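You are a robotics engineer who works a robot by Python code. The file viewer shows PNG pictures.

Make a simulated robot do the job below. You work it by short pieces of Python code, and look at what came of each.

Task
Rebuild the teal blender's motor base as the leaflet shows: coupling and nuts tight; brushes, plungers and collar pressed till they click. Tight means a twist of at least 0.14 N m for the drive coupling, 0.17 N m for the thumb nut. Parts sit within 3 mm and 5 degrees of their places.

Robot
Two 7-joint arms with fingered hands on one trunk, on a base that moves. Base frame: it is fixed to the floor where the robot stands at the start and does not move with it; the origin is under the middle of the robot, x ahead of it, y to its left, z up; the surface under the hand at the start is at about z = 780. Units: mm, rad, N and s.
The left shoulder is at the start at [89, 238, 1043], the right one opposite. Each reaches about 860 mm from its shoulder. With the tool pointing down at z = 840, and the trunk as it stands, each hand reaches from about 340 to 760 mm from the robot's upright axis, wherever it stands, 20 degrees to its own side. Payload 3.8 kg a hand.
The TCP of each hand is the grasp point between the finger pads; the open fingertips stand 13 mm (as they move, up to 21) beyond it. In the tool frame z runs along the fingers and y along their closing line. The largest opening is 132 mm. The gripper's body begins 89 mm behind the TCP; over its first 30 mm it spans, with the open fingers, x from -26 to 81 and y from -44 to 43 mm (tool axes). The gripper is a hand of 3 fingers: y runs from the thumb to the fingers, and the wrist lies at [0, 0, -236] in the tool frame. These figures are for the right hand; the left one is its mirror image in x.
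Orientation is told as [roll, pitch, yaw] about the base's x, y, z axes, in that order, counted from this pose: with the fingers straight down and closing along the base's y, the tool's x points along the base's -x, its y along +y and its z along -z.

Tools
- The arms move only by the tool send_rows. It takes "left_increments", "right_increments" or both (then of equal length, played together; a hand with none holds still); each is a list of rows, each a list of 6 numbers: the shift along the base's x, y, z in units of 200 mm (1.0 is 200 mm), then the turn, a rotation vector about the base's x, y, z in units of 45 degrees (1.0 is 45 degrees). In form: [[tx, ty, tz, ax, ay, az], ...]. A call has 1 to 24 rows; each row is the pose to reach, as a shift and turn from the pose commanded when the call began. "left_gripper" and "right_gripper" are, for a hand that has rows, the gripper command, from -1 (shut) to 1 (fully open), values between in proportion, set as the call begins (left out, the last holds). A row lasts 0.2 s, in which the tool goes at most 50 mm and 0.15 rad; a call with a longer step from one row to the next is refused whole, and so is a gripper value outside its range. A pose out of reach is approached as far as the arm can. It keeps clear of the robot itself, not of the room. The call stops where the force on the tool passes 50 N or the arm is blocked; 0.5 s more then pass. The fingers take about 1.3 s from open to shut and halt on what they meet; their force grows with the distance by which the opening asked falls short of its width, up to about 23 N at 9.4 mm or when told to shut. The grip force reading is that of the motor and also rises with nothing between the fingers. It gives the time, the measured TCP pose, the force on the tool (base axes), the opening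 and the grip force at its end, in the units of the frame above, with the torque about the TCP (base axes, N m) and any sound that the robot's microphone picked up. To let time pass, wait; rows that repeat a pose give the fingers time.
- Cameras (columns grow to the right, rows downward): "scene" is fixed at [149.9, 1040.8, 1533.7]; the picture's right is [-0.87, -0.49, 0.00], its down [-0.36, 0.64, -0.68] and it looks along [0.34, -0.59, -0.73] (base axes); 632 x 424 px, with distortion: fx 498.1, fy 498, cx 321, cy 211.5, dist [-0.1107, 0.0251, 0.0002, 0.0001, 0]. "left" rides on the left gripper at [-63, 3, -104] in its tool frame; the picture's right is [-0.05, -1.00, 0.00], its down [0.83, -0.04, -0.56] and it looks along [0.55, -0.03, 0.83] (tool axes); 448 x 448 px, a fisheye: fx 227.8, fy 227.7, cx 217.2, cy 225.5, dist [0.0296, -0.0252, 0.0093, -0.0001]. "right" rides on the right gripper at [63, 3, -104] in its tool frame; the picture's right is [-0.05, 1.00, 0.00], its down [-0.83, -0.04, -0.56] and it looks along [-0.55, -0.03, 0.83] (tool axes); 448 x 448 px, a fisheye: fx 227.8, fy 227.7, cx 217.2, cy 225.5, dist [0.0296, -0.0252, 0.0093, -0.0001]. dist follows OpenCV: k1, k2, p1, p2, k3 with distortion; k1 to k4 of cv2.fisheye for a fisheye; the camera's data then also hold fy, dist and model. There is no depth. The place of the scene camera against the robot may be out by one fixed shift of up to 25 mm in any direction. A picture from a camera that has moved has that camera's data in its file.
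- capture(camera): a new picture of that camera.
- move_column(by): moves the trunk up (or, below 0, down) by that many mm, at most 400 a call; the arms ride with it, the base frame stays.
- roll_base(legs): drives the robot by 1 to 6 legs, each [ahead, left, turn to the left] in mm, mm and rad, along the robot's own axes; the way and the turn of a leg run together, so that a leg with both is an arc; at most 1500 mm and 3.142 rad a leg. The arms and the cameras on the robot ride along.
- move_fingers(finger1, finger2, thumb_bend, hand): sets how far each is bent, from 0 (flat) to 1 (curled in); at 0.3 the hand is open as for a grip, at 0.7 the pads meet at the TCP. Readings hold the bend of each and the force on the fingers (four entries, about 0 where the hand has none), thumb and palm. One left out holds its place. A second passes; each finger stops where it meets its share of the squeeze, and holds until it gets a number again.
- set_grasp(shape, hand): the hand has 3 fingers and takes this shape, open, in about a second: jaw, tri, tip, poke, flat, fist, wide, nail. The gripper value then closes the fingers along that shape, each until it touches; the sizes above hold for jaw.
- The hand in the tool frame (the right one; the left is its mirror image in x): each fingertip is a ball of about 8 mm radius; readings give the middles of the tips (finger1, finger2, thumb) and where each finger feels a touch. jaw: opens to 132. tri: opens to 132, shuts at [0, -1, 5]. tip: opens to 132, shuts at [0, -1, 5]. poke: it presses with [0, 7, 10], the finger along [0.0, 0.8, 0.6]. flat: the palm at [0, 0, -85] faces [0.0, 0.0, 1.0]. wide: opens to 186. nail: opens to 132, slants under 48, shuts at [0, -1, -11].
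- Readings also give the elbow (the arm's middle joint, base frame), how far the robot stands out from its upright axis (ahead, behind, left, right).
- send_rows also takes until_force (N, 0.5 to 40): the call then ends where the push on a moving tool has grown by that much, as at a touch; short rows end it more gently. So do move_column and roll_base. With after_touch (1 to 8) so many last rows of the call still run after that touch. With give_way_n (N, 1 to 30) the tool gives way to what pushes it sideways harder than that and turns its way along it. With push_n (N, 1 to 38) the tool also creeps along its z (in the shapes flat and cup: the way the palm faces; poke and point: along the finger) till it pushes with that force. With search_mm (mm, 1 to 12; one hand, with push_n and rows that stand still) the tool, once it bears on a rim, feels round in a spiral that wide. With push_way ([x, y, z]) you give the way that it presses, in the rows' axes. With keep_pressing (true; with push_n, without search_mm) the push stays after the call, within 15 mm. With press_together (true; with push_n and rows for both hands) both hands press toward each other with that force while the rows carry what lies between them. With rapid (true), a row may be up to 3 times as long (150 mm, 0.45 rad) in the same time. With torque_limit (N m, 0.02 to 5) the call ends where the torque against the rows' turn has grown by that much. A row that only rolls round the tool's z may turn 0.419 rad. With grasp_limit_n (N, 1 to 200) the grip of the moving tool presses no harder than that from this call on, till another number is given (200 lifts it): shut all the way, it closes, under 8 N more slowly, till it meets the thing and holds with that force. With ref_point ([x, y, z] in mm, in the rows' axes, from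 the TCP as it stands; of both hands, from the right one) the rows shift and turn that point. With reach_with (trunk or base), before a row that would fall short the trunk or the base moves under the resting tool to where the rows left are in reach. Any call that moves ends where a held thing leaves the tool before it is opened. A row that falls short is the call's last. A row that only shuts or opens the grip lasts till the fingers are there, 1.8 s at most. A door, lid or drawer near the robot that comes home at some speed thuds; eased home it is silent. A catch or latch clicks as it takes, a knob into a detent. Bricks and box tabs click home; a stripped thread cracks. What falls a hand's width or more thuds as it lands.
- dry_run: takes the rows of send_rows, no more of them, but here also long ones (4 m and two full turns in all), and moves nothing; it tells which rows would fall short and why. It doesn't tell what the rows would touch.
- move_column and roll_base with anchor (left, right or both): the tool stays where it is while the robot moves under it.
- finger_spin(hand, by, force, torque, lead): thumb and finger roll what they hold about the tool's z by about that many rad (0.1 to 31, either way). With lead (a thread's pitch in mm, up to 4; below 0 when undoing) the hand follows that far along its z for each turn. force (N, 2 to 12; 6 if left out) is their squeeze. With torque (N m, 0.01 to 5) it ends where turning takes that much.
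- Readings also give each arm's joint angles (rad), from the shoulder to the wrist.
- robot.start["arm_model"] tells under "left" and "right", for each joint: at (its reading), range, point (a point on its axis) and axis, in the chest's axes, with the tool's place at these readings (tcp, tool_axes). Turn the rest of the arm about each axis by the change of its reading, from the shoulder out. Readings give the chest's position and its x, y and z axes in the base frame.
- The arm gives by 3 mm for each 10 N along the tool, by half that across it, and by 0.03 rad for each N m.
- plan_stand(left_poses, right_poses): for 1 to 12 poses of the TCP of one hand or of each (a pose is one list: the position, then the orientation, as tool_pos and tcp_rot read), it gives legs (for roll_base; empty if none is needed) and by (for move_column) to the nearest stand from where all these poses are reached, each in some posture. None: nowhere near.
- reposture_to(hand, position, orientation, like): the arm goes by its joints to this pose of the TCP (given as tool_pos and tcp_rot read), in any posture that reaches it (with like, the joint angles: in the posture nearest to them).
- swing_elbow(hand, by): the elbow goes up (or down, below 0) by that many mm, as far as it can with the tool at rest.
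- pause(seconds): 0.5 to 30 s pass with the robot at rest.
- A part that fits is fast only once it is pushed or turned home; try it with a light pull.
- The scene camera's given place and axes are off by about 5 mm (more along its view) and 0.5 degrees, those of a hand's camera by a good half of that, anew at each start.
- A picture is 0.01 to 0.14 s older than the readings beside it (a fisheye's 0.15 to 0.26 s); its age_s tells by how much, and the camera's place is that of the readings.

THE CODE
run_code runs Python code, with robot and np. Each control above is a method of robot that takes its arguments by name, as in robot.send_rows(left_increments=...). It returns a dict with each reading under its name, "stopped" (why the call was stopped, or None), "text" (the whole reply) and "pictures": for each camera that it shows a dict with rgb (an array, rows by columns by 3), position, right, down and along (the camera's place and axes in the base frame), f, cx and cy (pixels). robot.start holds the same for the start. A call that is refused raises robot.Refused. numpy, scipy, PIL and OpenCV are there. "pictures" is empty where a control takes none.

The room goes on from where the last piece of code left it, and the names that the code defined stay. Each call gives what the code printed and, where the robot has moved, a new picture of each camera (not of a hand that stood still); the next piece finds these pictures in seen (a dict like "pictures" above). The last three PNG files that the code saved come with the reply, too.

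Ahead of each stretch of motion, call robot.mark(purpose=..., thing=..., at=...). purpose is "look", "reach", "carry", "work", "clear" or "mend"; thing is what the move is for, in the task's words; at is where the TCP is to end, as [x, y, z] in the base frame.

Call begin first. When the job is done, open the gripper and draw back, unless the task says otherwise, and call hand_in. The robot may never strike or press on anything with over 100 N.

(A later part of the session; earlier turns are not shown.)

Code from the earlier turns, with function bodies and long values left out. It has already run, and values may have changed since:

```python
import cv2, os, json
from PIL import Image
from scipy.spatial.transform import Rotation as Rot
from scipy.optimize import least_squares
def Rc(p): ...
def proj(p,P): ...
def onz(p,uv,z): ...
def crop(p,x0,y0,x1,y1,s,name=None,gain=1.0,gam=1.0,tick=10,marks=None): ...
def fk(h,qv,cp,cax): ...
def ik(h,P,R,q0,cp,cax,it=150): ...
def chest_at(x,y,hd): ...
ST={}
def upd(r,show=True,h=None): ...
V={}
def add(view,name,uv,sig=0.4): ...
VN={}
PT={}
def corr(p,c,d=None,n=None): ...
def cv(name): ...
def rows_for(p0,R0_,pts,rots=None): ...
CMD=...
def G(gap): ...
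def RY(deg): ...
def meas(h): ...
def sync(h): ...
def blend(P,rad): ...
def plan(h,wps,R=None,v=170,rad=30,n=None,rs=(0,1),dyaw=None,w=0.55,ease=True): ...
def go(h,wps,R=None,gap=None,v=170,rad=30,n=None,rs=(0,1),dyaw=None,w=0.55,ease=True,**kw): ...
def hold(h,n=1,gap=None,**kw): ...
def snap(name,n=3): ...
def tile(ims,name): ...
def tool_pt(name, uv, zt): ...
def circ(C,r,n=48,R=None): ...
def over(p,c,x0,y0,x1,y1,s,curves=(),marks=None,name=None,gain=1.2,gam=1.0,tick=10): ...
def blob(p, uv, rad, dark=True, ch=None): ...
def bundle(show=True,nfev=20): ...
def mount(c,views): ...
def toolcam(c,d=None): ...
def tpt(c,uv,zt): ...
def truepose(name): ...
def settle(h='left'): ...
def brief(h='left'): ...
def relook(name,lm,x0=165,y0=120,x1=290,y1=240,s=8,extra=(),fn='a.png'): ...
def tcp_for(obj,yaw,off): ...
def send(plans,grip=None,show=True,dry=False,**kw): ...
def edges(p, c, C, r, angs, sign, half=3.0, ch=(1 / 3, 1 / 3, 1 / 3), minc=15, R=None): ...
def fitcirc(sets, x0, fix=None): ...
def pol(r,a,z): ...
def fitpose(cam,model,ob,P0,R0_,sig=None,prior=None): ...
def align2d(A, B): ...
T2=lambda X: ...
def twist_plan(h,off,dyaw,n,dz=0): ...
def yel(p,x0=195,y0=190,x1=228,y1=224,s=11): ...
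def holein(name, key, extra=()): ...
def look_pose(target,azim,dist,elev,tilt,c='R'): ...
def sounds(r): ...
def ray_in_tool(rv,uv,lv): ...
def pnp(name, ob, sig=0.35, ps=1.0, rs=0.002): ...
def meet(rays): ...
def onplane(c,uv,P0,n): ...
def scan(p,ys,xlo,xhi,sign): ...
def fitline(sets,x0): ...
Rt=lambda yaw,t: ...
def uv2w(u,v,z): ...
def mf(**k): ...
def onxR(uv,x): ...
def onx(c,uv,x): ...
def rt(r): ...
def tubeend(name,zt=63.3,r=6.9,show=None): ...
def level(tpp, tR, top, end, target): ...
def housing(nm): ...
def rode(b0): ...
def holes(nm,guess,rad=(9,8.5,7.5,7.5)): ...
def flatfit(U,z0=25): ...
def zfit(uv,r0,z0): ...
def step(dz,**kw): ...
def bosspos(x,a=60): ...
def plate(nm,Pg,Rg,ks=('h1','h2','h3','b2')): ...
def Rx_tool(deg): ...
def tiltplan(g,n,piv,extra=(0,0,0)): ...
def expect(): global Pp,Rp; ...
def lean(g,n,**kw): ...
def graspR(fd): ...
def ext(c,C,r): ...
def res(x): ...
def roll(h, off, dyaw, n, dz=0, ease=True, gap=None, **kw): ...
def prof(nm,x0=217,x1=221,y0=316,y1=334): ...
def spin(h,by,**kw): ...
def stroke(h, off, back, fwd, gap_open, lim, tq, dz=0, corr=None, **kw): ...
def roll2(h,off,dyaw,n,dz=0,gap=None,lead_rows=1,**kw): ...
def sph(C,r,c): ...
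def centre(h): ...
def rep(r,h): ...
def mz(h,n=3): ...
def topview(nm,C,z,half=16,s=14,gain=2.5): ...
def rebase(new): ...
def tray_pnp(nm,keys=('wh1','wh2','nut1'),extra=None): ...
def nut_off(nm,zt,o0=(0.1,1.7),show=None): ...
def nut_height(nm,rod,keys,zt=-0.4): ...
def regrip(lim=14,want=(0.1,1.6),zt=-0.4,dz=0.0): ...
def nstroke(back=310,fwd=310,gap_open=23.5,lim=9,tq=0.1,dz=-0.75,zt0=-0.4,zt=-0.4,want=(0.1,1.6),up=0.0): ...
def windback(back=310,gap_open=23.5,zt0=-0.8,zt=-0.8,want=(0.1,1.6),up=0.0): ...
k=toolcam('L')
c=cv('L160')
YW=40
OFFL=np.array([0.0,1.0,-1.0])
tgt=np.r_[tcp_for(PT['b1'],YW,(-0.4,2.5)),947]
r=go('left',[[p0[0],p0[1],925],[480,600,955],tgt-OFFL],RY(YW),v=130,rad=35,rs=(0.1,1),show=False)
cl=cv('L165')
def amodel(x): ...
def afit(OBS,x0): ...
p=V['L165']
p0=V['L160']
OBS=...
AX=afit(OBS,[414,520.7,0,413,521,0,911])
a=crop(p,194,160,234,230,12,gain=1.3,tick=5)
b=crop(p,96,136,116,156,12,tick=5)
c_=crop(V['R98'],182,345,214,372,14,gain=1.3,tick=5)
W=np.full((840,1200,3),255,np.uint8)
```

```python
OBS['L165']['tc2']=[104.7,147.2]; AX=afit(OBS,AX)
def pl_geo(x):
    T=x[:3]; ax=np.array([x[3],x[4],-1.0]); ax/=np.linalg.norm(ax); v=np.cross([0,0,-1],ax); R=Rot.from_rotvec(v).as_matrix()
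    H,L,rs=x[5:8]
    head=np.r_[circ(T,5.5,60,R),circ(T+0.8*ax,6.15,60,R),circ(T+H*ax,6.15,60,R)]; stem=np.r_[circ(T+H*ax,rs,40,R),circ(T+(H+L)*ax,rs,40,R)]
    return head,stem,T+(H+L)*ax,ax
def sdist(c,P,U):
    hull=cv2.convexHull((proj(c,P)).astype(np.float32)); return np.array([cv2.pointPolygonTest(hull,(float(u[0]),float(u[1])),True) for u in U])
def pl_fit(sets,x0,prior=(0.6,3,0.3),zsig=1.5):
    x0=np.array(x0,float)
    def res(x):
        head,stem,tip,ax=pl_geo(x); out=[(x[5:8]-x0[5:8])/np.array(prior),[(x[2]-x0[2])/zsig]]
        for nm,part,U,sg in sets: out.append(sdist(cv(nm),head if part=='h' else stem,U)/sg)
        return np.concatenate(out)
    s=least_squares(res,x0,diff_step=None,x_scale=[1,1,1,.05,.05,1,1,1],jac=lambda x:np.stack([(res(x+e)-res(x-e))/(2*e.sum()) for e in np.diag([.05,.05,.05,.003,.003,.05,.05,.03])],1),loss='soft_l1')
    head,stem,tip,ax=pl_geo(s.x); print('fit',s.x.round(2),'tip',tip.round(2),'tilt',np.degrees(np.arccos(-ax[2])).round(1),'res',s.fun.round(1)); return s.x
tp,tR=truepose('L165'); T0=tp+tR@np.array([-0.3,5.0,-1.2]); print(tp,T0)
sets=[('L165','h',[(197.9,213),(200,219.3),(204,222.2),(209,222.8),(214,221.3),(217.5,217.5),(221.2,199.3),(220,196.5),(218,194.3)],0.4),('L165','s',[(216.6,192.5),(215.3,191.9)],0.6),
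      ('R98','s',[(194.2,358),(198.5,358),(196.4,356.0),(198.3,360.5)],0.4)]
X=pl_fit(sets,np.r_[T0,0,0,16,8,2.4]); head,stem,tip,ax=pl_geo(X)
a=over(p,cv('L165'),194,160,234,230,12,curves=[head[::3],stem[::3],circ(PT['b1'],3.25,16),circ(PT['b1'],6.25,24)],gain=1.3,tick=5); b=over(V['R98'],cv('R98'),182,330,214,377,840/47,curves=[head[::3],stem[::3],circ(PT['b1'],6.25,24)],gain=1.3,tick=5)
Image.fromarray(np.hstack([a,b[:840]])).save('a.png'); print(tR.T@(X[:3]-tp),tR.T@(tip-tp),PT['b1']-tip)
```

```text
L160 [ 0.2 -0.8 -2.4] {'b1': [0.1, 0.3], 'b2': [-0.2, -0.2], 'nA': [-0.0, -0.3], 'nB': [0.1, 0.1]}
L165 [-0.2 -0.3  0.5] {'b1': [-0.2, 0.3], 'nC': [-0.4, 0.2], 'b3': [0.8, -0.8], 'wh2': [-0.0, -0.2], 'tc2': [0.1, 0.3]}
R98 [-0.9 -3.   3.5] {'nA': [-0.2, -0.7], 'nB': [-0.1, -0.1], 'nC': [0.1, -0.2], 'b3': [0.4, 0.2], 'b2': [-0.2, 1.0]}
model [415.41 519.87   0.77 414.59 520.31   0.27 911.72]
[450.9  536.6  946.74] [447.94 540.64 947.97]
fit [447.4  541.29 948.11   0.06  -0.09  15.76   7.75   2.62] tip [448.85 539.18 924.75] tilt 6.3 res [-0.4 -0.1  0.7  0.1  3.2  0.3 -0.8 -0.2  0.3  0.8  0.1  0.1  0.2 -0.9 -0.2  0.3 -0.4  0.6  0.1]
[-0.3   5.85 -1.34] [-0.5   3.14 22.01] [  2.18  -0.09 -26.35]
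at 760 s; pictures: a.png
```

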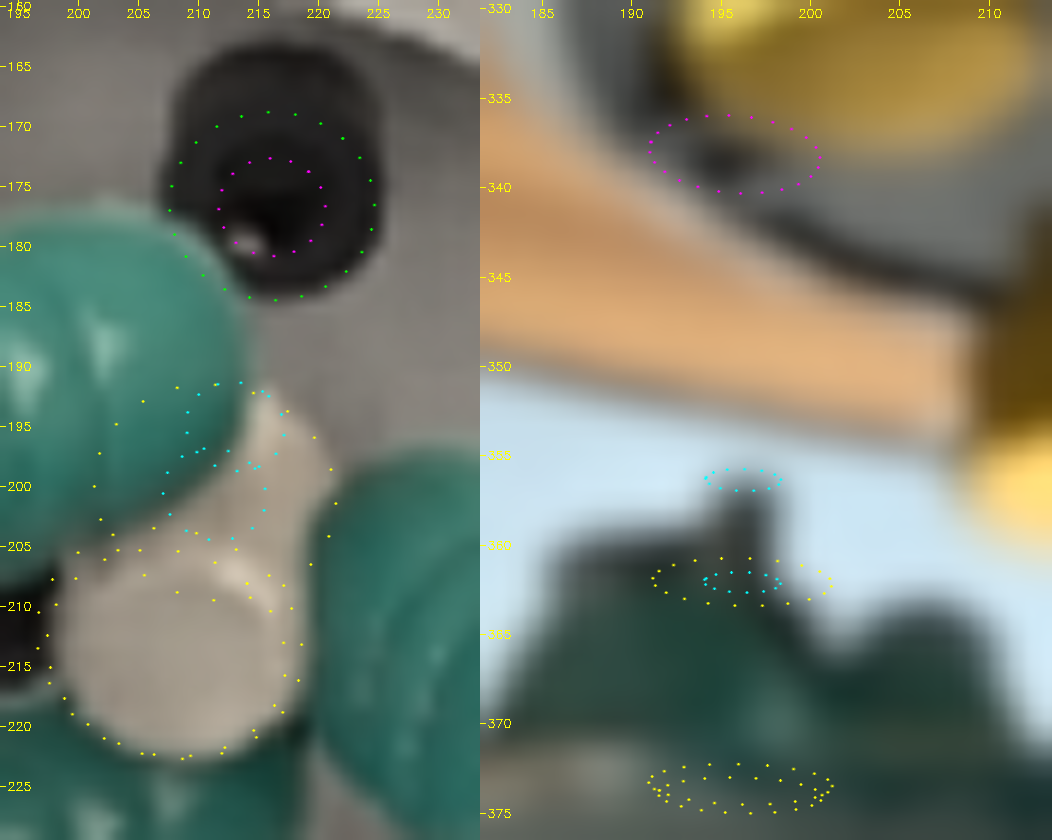

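```python
sets2=sets+[('R98','h',[(200.8,364.8)],0.7)]
X=pl_fit(sets2,np.r_[T0,0,0,14.2,9.5,2.5],prior=(1.0,2,0.3)); head,stem,tip,ax=pl_geo(X)
TOP=tR.T@(X[:3]-tp); TIP=tR.T@(tip-tp); print(TOP,TIP)
d,dR=level(tp,tR,TOP,TIP,PT['b1']+[0,0,4.0])
r=go('left',[CMD['left'][0]+d],dR@CMD['left'][1],n=5,show=False); rep(r,'left'); settle(); snap('L166',4); snap('R99',6); VN['R99']=VN['R98']
p=V['L166']; cl=cv('L166'); tp,tR=truepose('L166'); tipw=tp+tR@TIP; topw=tp+tR@TOP
x=np.r_[topw,(tipw-topw)[:2]/(topw-tipw)[2],X[5:8]]; head,stem,tip,ax=pl_geo(x)
a=over(p,cl,150,140,280,300,5.25,curves=[head[::4],stem[::4],circ(PT['b1'],6.25,24)],marks=np.array([PT[k] for k in ['b1','b2','b3','nA','nB','nC']]),gain=1.3); b=over(V['R99'],cv('R99'),175,325,222,372,840/47,curves=[head[::3],stem[::3],circ(PT['b1'],6.25,24)],gain=1.3,tick=5)
Image.fromarray(np.hstack([a[:840],b[:840]])).save('a.png')
```

```text
fit [447.45 541.32 948.09   0.07  -0.11  15.05   8.32   2.64] tip [449.02 538.87 924.9 ] tilt 7.2 res [ 0.9 -0.6  0.5  0.1  3.  -0.1 -1.  -0.3  0.3  0.9  0.3 -0.3 -0.6 -0.5 -0.1  0.5 -0.6  0.5 -0.1  0.5]
[-0.36  5.84 -1.32] [-0.43  2.79 21.85]
tilt 7.16 shift [  3.47  -2.05 -23.04]
t 761.3 done 0 p [455.8, 533.8, 921.4] F [0.0, -0.5, 0.5] M [-0.02, 0.03, 0.02] ff [3.0, 1.5, 0.0, 0.1, 4.3, 0.0] ctr [-0.3  4.9] R 12.8 j [1.881, 0.262] stop None []
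at 762 s; pictures: scene, left, a.png
```

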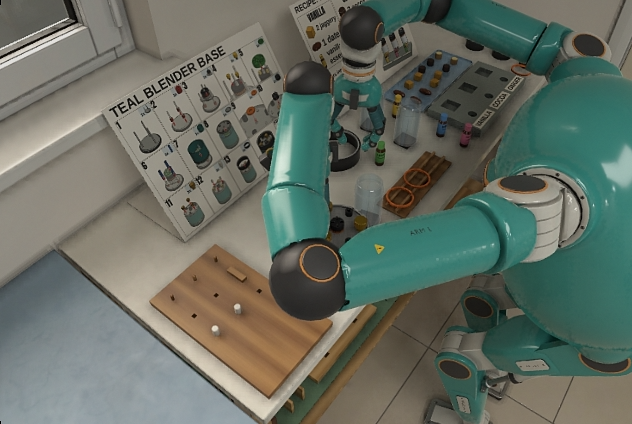

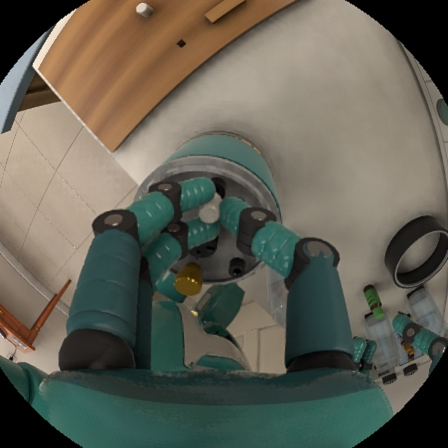

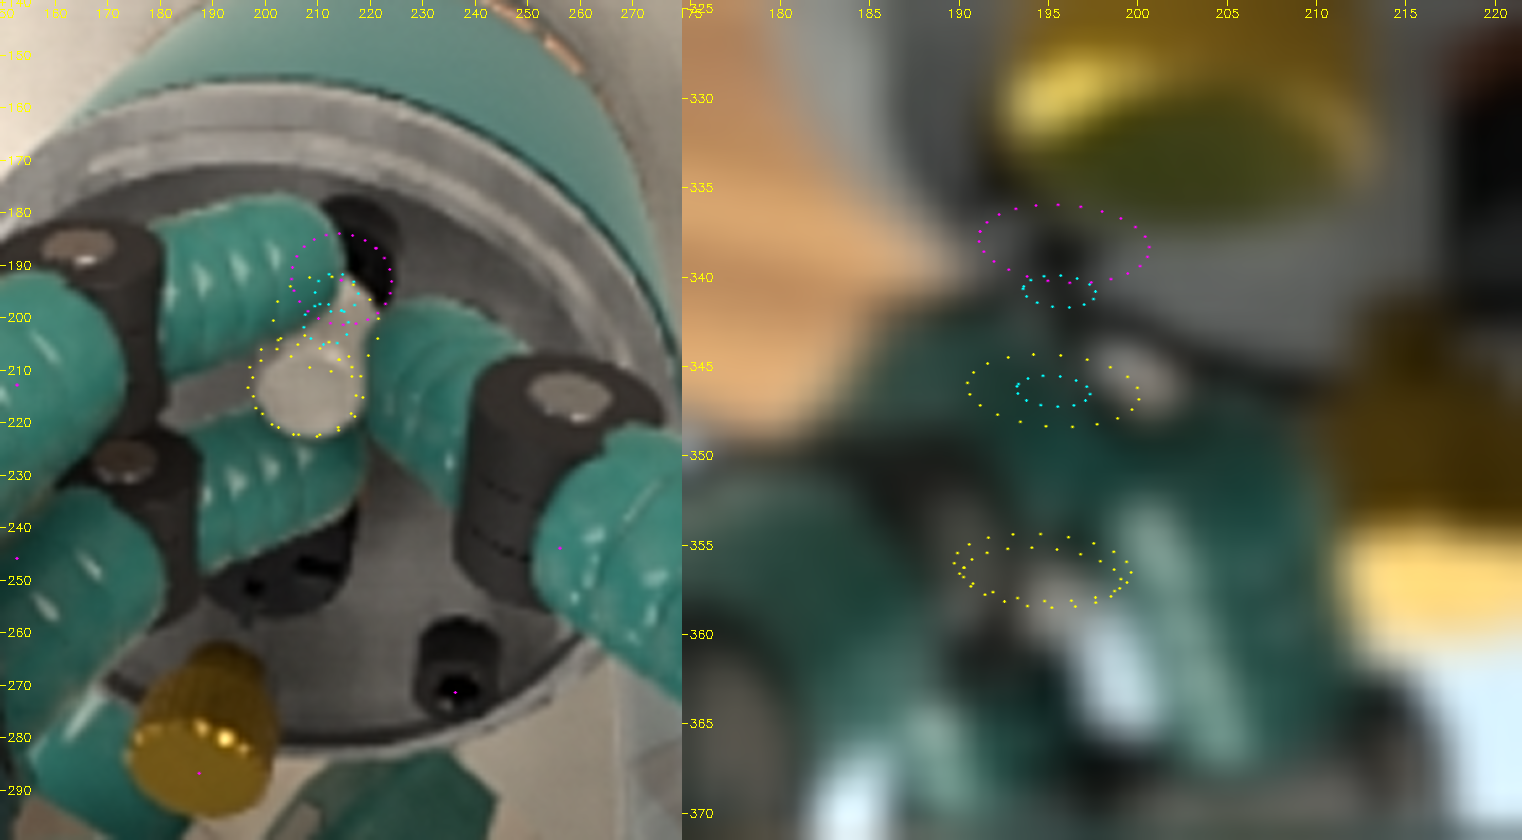

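```python
c5=cv('L165'); p5=V['L165']
PT['b3x']=onz(c5,blob(p5,[235.0,249.3],4.5,True)[0][None],898.4)[0]; PT['nCx']=onz(c5,np.array([[192.7,266.4]]),911.7)[0]
ub3=blob(p,[236.4,271.2],5.2,True)[0]
ob={'b3x':ub3,'nCx':[187.8,286.7],'wh2':blob(p,proj(cl,PT['wh2'][None])[0],7.5,False,ch=(0,0,1))[0],'tc2':proj(cl,PT['tc2'][None])[0]}
print(ob)
a=crop(p,102,140,122,160,14,tick=5,marks=[ob['tc2']]); b=crop(p,170,270,205,300,14,tick=5,marks=[ob['nCx']],gain=1.3); c_=crop(p,205,170,232,200,14,tick=5,gain=2)
W=np.full((420,1180,3),255,np.uint8); W[:280,:280]=a; W[:,290:780]=b; W[:,790:790+c_.shape[1]]=c_; Image.fromarray(W).save('a.png')
ob.pop('tc2'); tp,tR=pnp('L166',ob,sig=0.5,ps=3); tipw=tp+tR@TIP; topw=tp+tR@TOP; print(tipw,PT['b1']-tipw,topw-tipw)
over(p,cv('L166'),195,168,235,208,16,curves=[circ(PT['b1'],6.25,24),circ(np.r_[PT['b1'][:2],888],6.25,24)],gain=2,name='b.png',tick=5);
```

```text
{'b3x': array([236.87, 270.85]), 'nCx': [187.8, 286.7], 'wh2': array([140.92,   7.27]), 'tc2': array([111.8 , 152.04])}
L166 pnp [-0.54 -0.11 -0.38] [-0.01 -0.02 -0.06] [-0.7  0.1  0.4  0.   0.2 -0.2]
[450.58 539.11 901.98] [ 0.45 -0.02 -3.58] [-0.16  0.06 23.37]
at 762 s; pictures: a.png, b.png
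```

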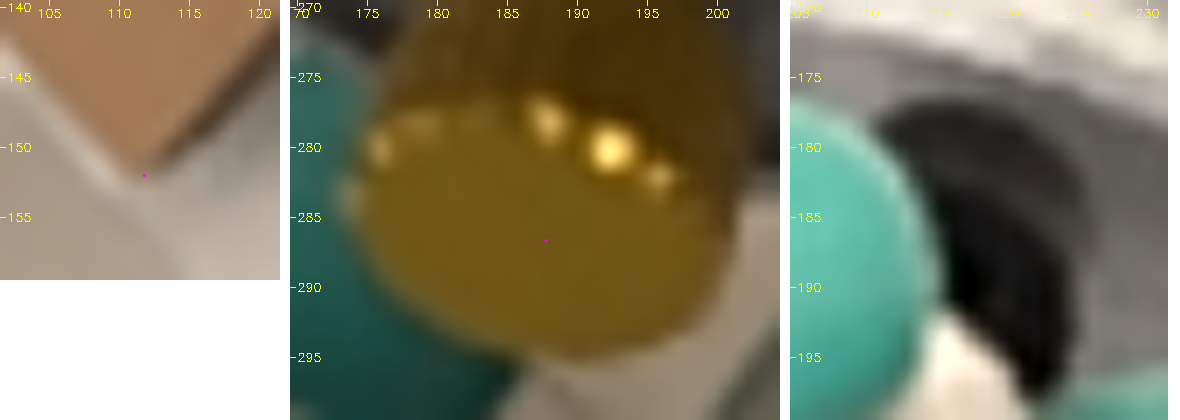

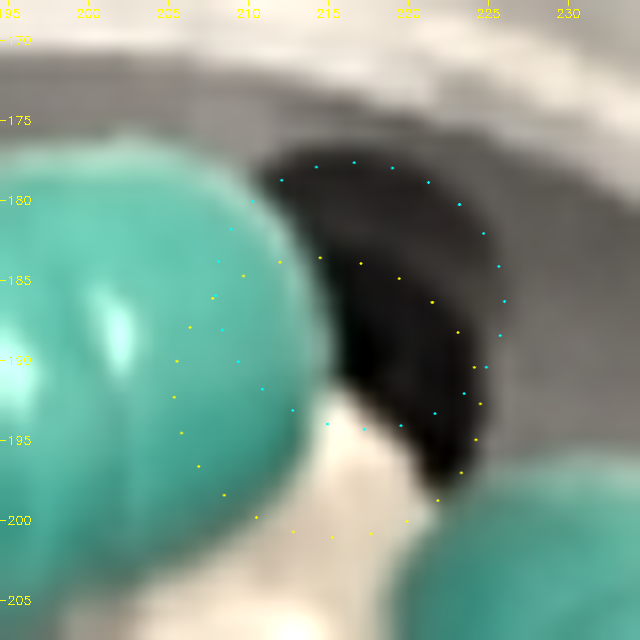

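```python
robot.mark(purpose='work',thing='white plunger',at=[455,535,911])
z0=CMD['left'][0][2]
r=go('left',[CMD['left'][0]+[0.5,0,-1.5],CMD['left'][0]+[0.5,0,-9]],n=7,ease=False,until_force=3,show=False); rep(r,'left'); print(z0-CMD['left'][0][2],r['left_fingertips'])
settle(); print(ST['left_mean force']); snap('L167',3); snap('R100',5)
Image.fromarray(np.hstack([crop(V[n],190,170,240,230,10,gain=1.4) for n in ['L166','L167']])).save('a.png')
```

```text
t 763.5 done 0 p [455.1, 534.9, 913.5] F [-1.4, -0.3, -0.5] M [0.01, -0.01, 0.01] ff [3.0, 1.9, 0.0, 0.0, 4.2, 0.0] ctr [-0.3  4.9] R 12.8 j [1.862, 0.258] stop None []
9.0 [[-12.1, 10.1, 5.7], [12.4, 6.5, 4.1], [0.2, -7.9, 4.0]]
[-0.32, 0.18, -0.21]
at 764 s; pictures: scene, left, a.png
```

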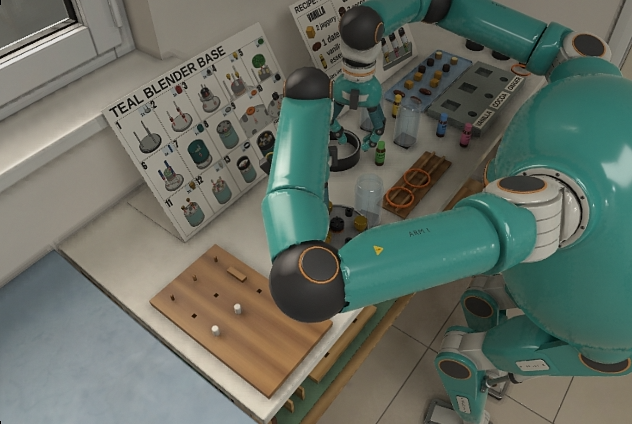

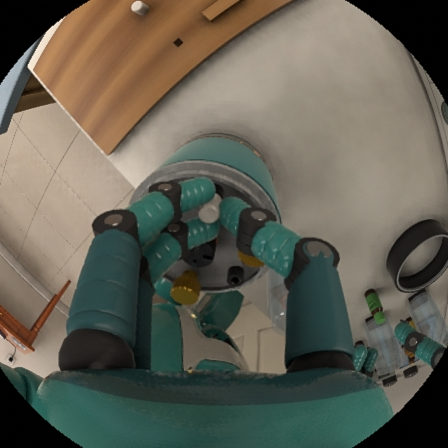

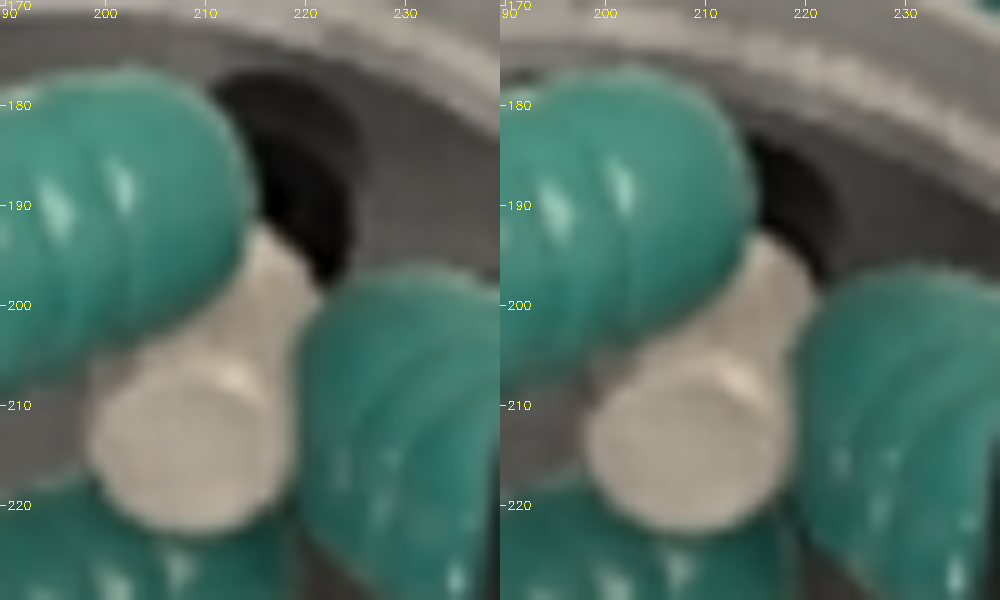

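```python
z0=CMD['left'][0][2]
r=go('left',[CMD['left'][0]+[0,0,-7.5]],n=7,ease=False,until_force=12,show=False); rep(r,'left'); print(z0-CMD['left'][0][2],r['left_fingertips'],r.get('heard'))
snap('L168',3); snap('R101',5)
Image.fromarray(np.hstack([crop(V[n],190,170,240,230,10,gain=1.4) for n in ['L167','L168']])).save('a.png')
```

```text
t 765.8 done 0 p [456.7, 533.9, 909.3] F [-0.5, -0.9, 6.3] M [-0.02, 0.01, 0.01] ff [5.2, 3.1, 0.0, 0.1, 7.6, 0.1] ctr [0.2 5.7] R 12.6 j [1.852, 0.258] stop None ['heard: snap']
7.5 [[-11.9, 9.3, 4.2], [12.8, 5.5, 4.1], [-0.2, -6.9, 3.4]] snap
at 766 s; pictures: scene, left, a.png
```

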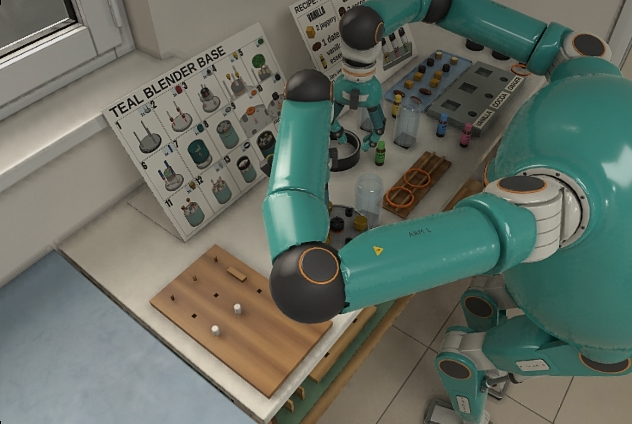

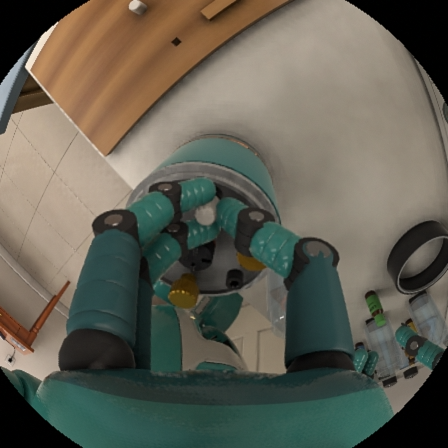

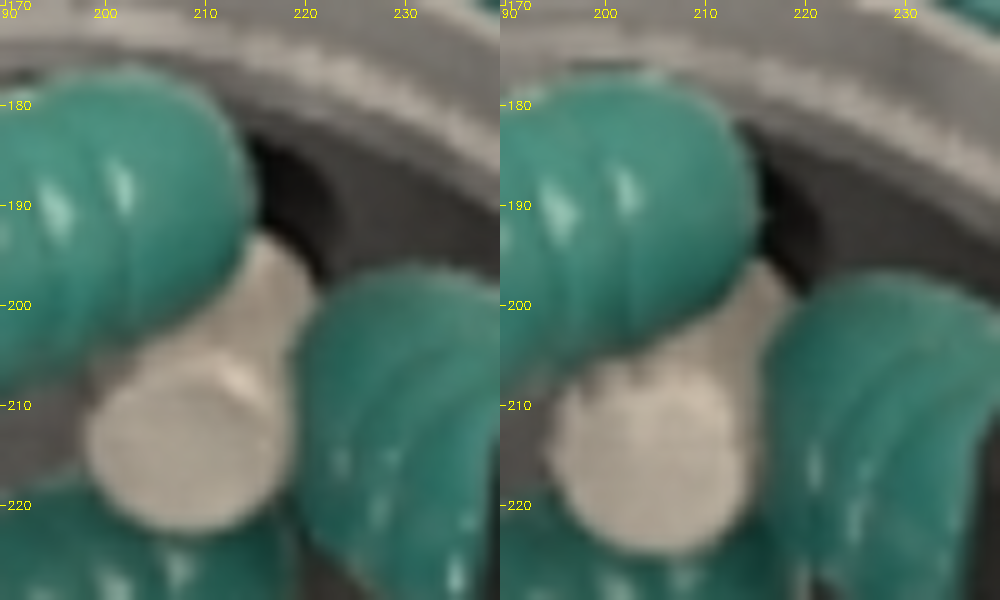

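```python
r=go('left',[CMD['left'][0]+[0,0,4.2]],n=3,ease=False,show=False); rep(r,'left'); held=r['left_wrist_force'][2]<-1.5
if not held: settle(); print(ST['left_mean force']); held=ST['left_mean force'][2]<-1.2
if held:
    robot.mark(purpose='clear',thing='white plunger',at=[455,535,935])
    p0=CMD['left'][0].copy()
    r=send({'left':(p0+np.outer([-0.7,-0.7,3,12,24],[0,0,1]),np.zeros((5,3)))},{'left':G(18)},show=False); print(sounds(r),r['left_finger forces'],r['left_wrist_force'])
    YW=83; tgt=np.r_[tcp_for(PT['wh2'],YW,(0.0,4.2)),831]; OFFL=np.array([0.3,1.3,-1.5])
    robot.mark(purpose='reach',thing='white plunger',at=tgt.tolist()); p1=CMD['left'][0].copy()
    r=go('left',[[p1[0],p1[1],950],[tgt[0]-4,tgt[1]-20,945],tgt-OFFL],RY(YW),gap=24,n=16,rad=40,rs=(0.1,0.85),show=False); brief('left')
    settle(); snap('L169',3); p=V['L169']; c=cv('L169')
    over(p,c,180,160,260,240,9,curves=[circ(PT['wh2'],6.15,24),circ(np.r_[PT['wh2'][:2],795.5],6.15,24)],gain=1.2,name='a.png')
    snap('R102',5); crop(V['R102'],170,300,280,372,9,gain=1.5,name='b.png')
```

```text
t 766.7 done 0 p [454.8, 534.7, 909.6] F [-0.7, -1.0, 1.4] M [0.01, 0.0, 0.04] ff [5.0, 3.0, 0.0, 0.0, 5.4, 0.0] ctr [0.2 5.7] R 12.6 j [1.857, 0.258] stop None []
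[0.53, -0.99, 0.76]
at 767 s; pictures: scene
```

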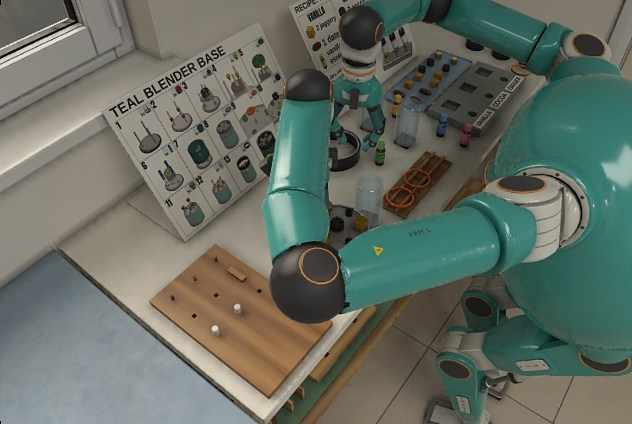

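```python
r=go('left',[CMD['left'][0]+[0,0,2.6]],n=3,ease=False,show=False); rep(r,'left'); held=r['left_wrist_force'][2]<-2
if not held: settle(); print(ST['left_mean force']); held=ST['left_mean force'][2]<-1.2
if held:
    robot.mark(purpose='clear',thing='white plunger',at=[455,535,935])
    p0=CMD['left'][0].copy()
    r=send({'left':(p0+np.outer([-0.7,-0.7,3,12,24],[0,0,1]),np.zeros((5,3)))},{'left':G(18)},show=False); print(sounds(r),r['left_finger forces'],r['left_wrist_force'])
    YW=83; tgt=np.r_[tcp_for(PT['wh2'],YW,(0.0,4.2)),831]; OFFL=np.array([0.3,1.3,-1.5])
    robot.mark(purpose='reach',thing='white plunger',at=tgt.tolist()); p1=CMD['left'][0].copy()
    r=go('left',[[p1[0],p1[1],950],[tgt[0]-4,tgt[1]-20,945],tgt-OFFL],RY(YW),gap=24,n=16,rad=40,rs=(0.1,0.85),show=False); brief('left')
    settle(); snap('L169',3); p=V['L169']; c=cv('L169')
    over(p,c,180,160,260,240,9,curves=[circ(PT['wh2'],6.15,24),circ(np.r_[PT['wh2'][:2],795.5],6.15,24)],gain=1.2,name='a.png')
    snap('R102',5); crop(V['R102'],170,300,280,372,9,gain=1.5,name='b.png')
```

```text
t 768.3 done 0 p [456.2, 535.1, 911.1] F [0.7, -0.6, -5.2] M [-0.01, -0.03, 0.0] ff [4.7, 3.1, 0.0, 0.1, 5.3, 0.0] ctr [0.  5.1] R 12.1 j [1.859, 0.258] stop None []
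[] [0.0, 0.0, 0.1, 0.0, 0.0, 0.0] [-0.4, 0.6, -0.1]
  left [514.2, 705.0, 829.3] cmd [514.41 705.49 832.5 ] F [0.4, 0.4, -0.6] gap 23.7 ff [0.0, 0.0, 0.1, 0.0, 0.0, 0.0] stop None t 774.2
at 775 s; pictures: scene, left, a.png, b.png
```

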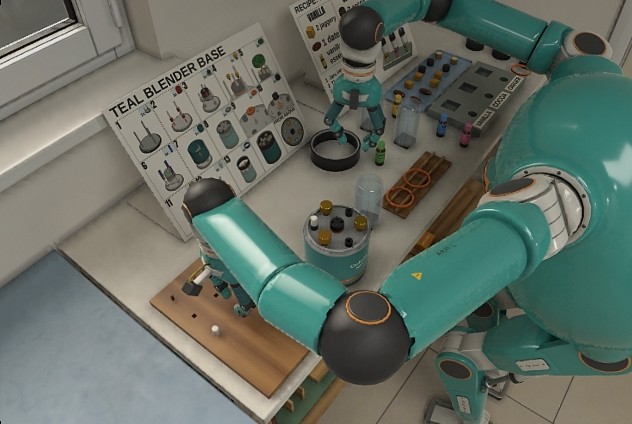

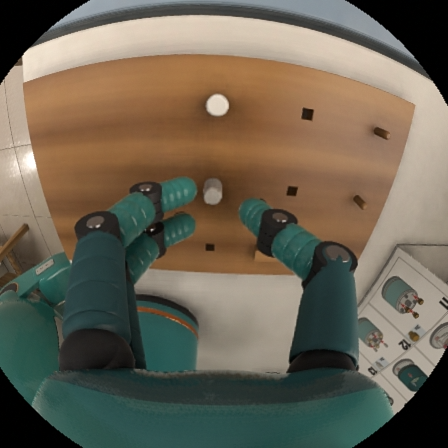

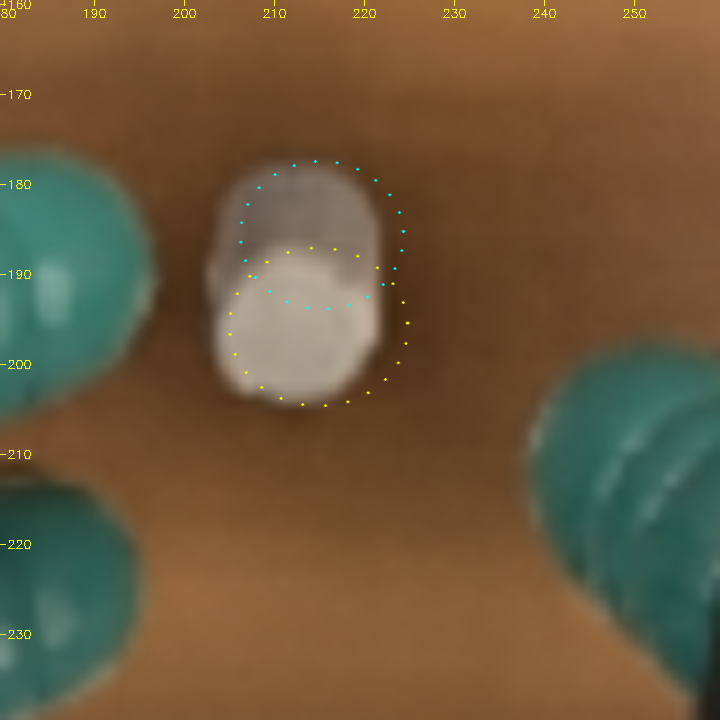

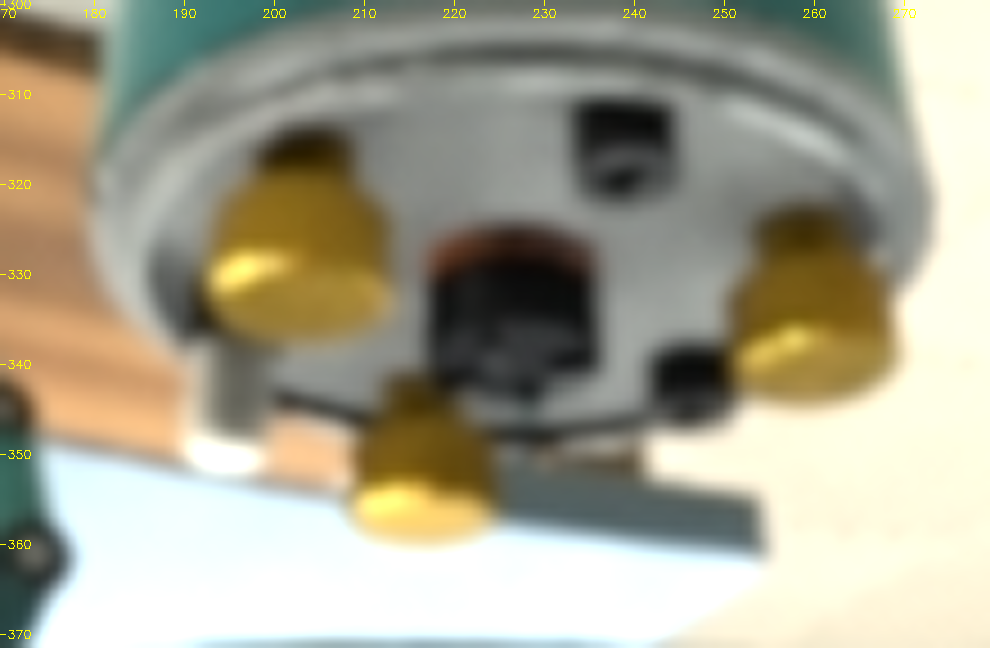

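```python
ob={'wh2':np.array([212.3,195.8]),'wh3':blob(p,[218,105],14,False,ch=(0,0,1))[0],'tc1':None}; ob.pop('tc1')
tp,tR=pnp('L169',ob,sig=0.5,ps=1.5); q=tR.T@(PT['wh2']-tp); print(tp,q)
d=CMD['left'][1]@np.r_[q[:2]-[0.0,4.0],0]+[0,0,809.8-tp[2]]; print(d)
r=go('left',[CMD['left'][0]+d],n=4,show=False); print(r['left_wrist_force'],r['left_finger forces']); settle()
snap('L170',3); k=toolcam('L')
over(V['L170'],k,180,175,250,245,10,curves=[circ([0.0,4,-1.2],6.1,24),circ([0.0,4,14.3],6.1,24)],gain=1.3,name='a.png');
```

```text
L169 pnp [ 1.48 -0.59 -0.54] [-0.   -0.02  0.01] [ 0.1 -0.1  0.   0.1]
[513.97 705.31 829.2 ] [-1.78  3.59 18.49]
[  0.63   1.72 -19.4 ]
[-0.7, -0.4, -0.1] [0.0, 0.1, 0.0, 0.0, 0.1, 0.1]
at 776 s; pictures: scene, left, a.png
```

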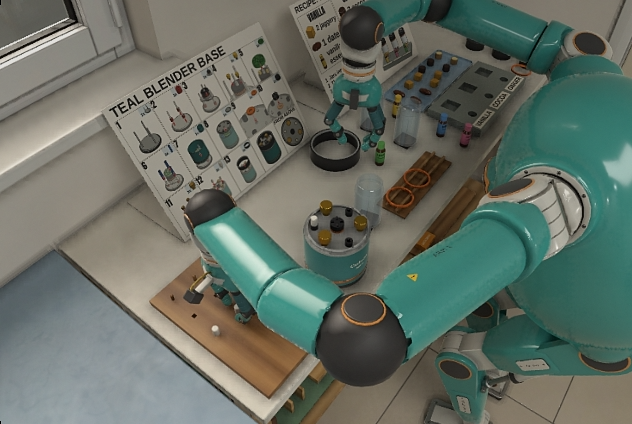

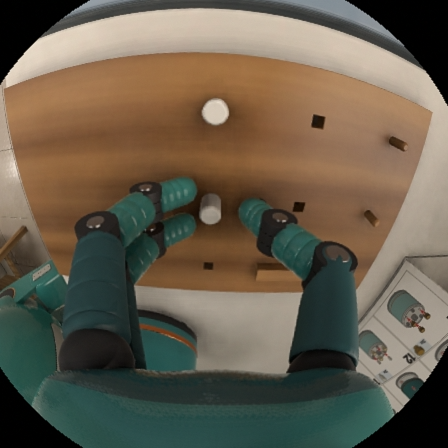

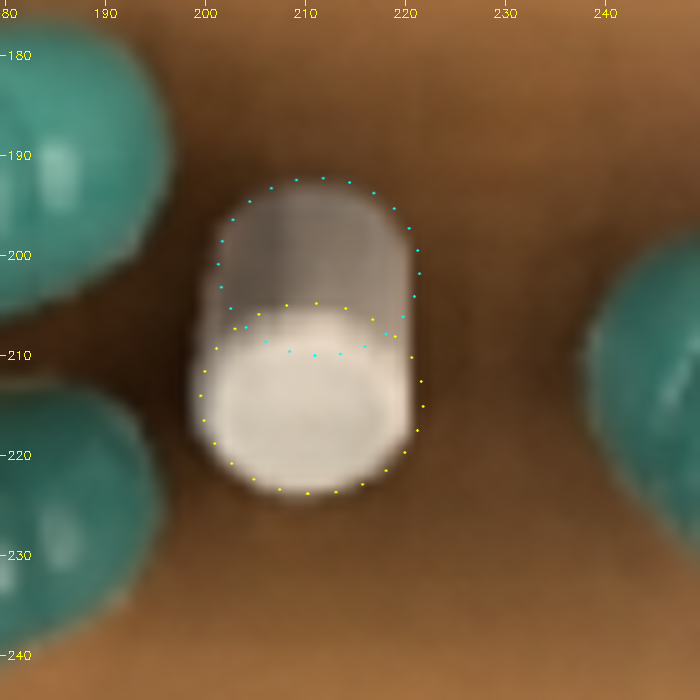

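```python
r=hold('left',4,gap=0,grasp_limit_n=8,show=False); rep(r,'left'); print(r['left_fingertips'],r['left_grip_force'])
t=np.array(r['left_fingertips']); snap('L171',3)
a=over(V['L171'],toolcam('L'),180,175,250,245,10,curves=[circ([0.0,4.5,-1.2],6.1,24),circ([0.0,4.5,14.3],6.1,24)],gain=1.3,name='c.png')
if min(t[0,1],t[1,1])>5.0 and r['left_finger forces'][4]>2.5:
    YW=40; p0=CMD['left'][0].copy(); OFFL=np.array([0.3,1.0,-0.3]); tgt=np.r_[tcp_for(PT['b2'],YW,(0,4.5)),945]
    robot.mark(purpose='carry',thing='white plunger',at=tgt.tolist())
    r=go('left',[p0+[0,0,20]],n=3,ease=False,show=False)
    r=go('left',[[p0[0],p0[1],920],[440,620,955],tgt-OFFL],RY(YW),v=140,rad=35,rs=(0.1,1),show=False); rep(r,'left'); print(r['left_fingertips'])
    settle(); snap('L172',4); snap('R103',6); p=V['L172']; cl=cv('L172')
    over(p,cl,150,70,320,240,6,marks=np.array([PT[k] for k in ['b1','b2','b3','nA','nB','nC']]),name='a.png',gain=1.3)
    crop(V['R103'],175,300,285,378,9,gain=1.5,name='b.png')
```

```text
t 778.4 done 0 p [515.8, 705.7, 811.4] F [0.4, -0.2, -0.5] M [-0.03, 0.0, -0.01] ff [2.1, 4.2, 0.0, 0.0, 4.4, 0.0] ctr [0.2 5.8] R 12.4 j [1.386, 0.297] stop None []
[[-12.2, 6.0, 3.7], [12.5, 8.0, 4.4], [-0.2, -6.6, 3.1]] 5.6
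t 782.8 done 0 p [384.2, 538.9, 942.4] F [0.0, 0.3, 0.9] M [0.01, -0.01, -0.04] ff [2.3, 4.1, 0.1, 0.0, 4.1, 0.1] ctr [0.3 5.8] R 12.4 j [1.684, 0.26] stop None []
[[-12.1, 4.6, 4.4], [12.5, 8.0, 4.4], [-0.2, -6.6, 3.1]]
at 783 s; pictures: scene, left, c.png, a.png, b.png
```

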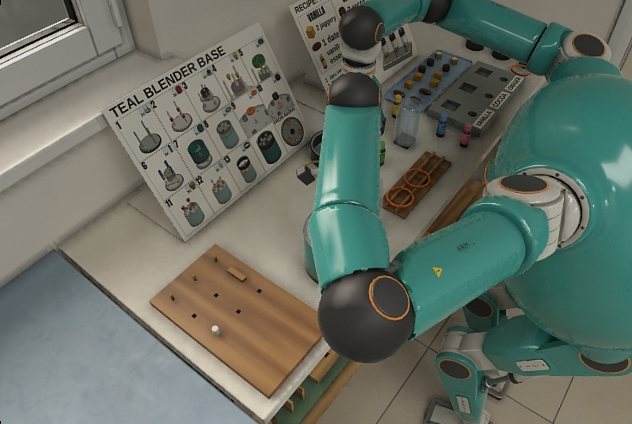

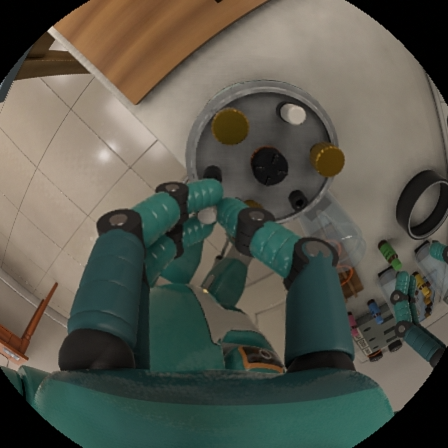

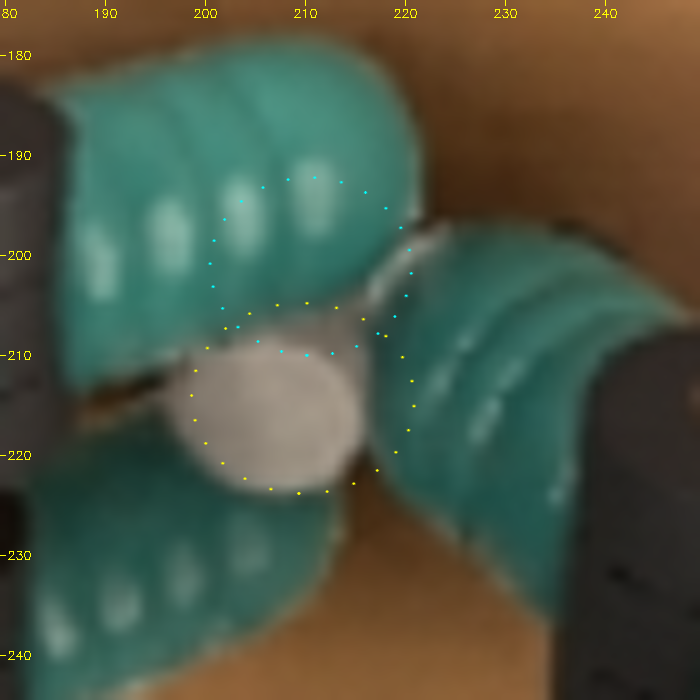

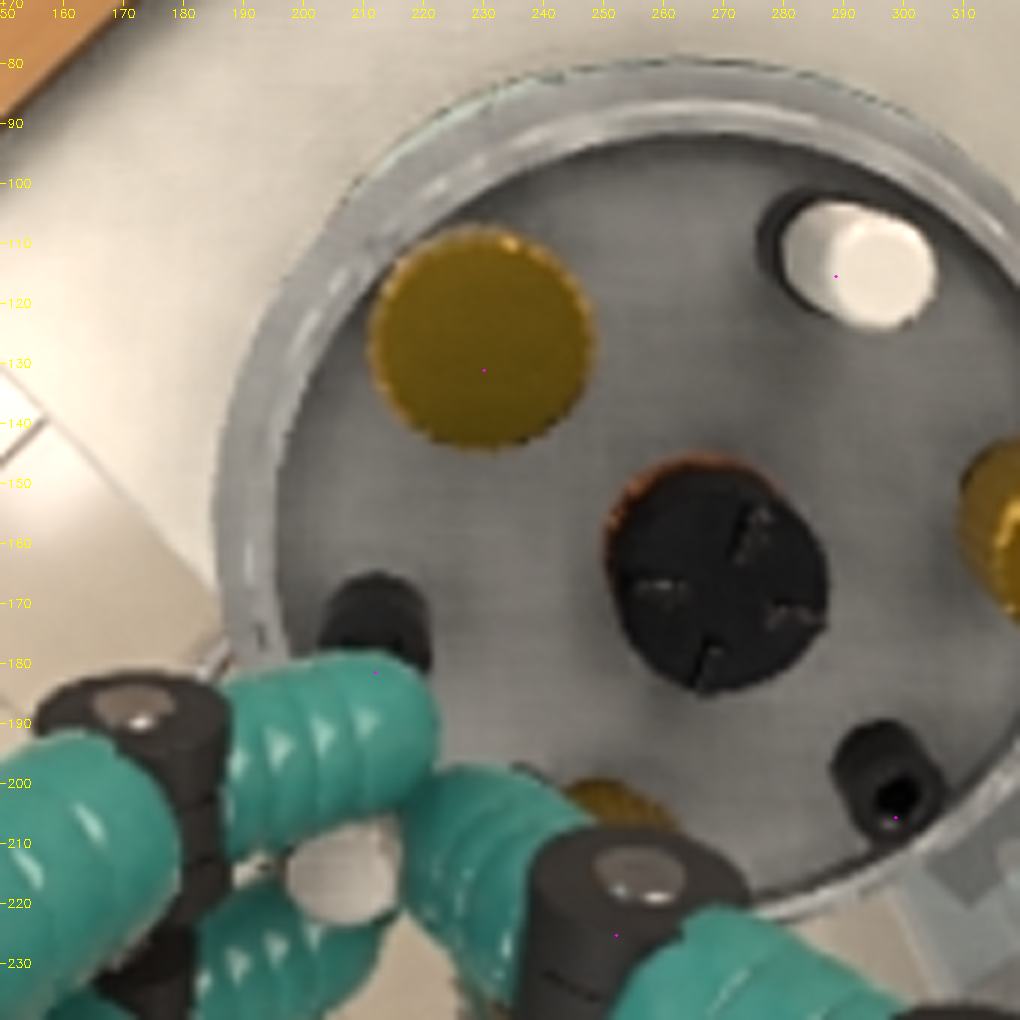

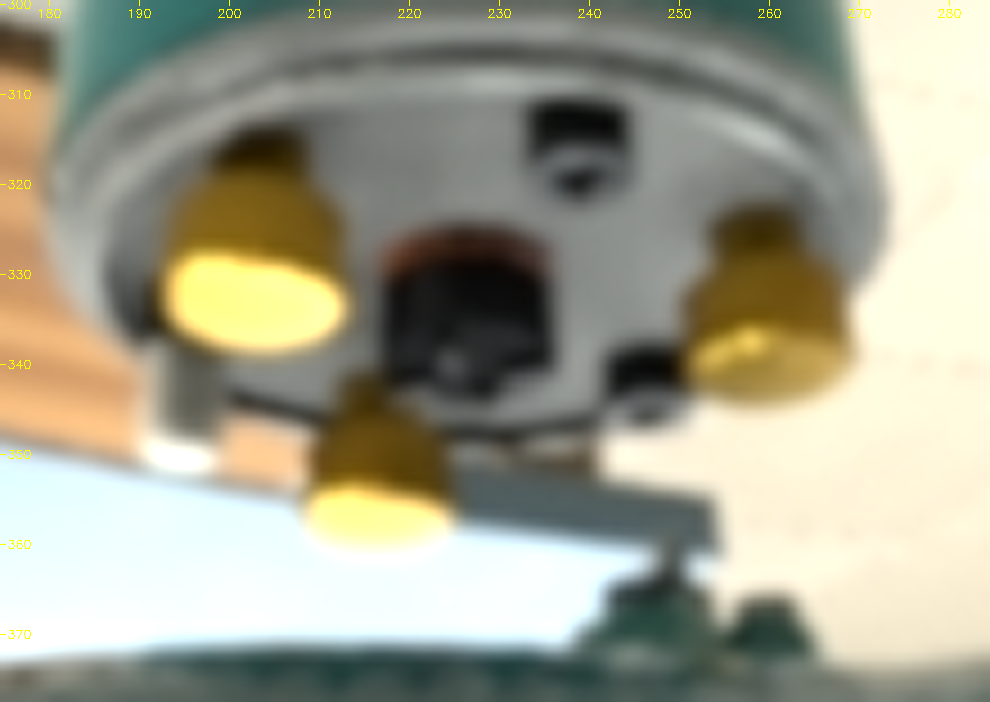

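```python
snap('L172',8); snap('R103',10); p=V['L172']
a=crop(p,190,195,228,230,20,gain=1.3,tick=5); b=crop(V['R103'],236,348,268,374,26,gain=1.2,tick=5)
W=np.full((700,1600,3),255,np.uint8); W[:700,:760]=a; W[:b.shape[0],765:765+b.shape[1]]=b; Image.fromarray(W).save('a.png')
Image.fromarray(np.hstack([crop(V[n],192,197,226,228,14,gain=g,tick=5) for n,g in [('L170',1.1),('L165',1.3),('L171',1.5)]])).save('b.png')
```

```text
at 783 s; pictures: a.png, b.png
```

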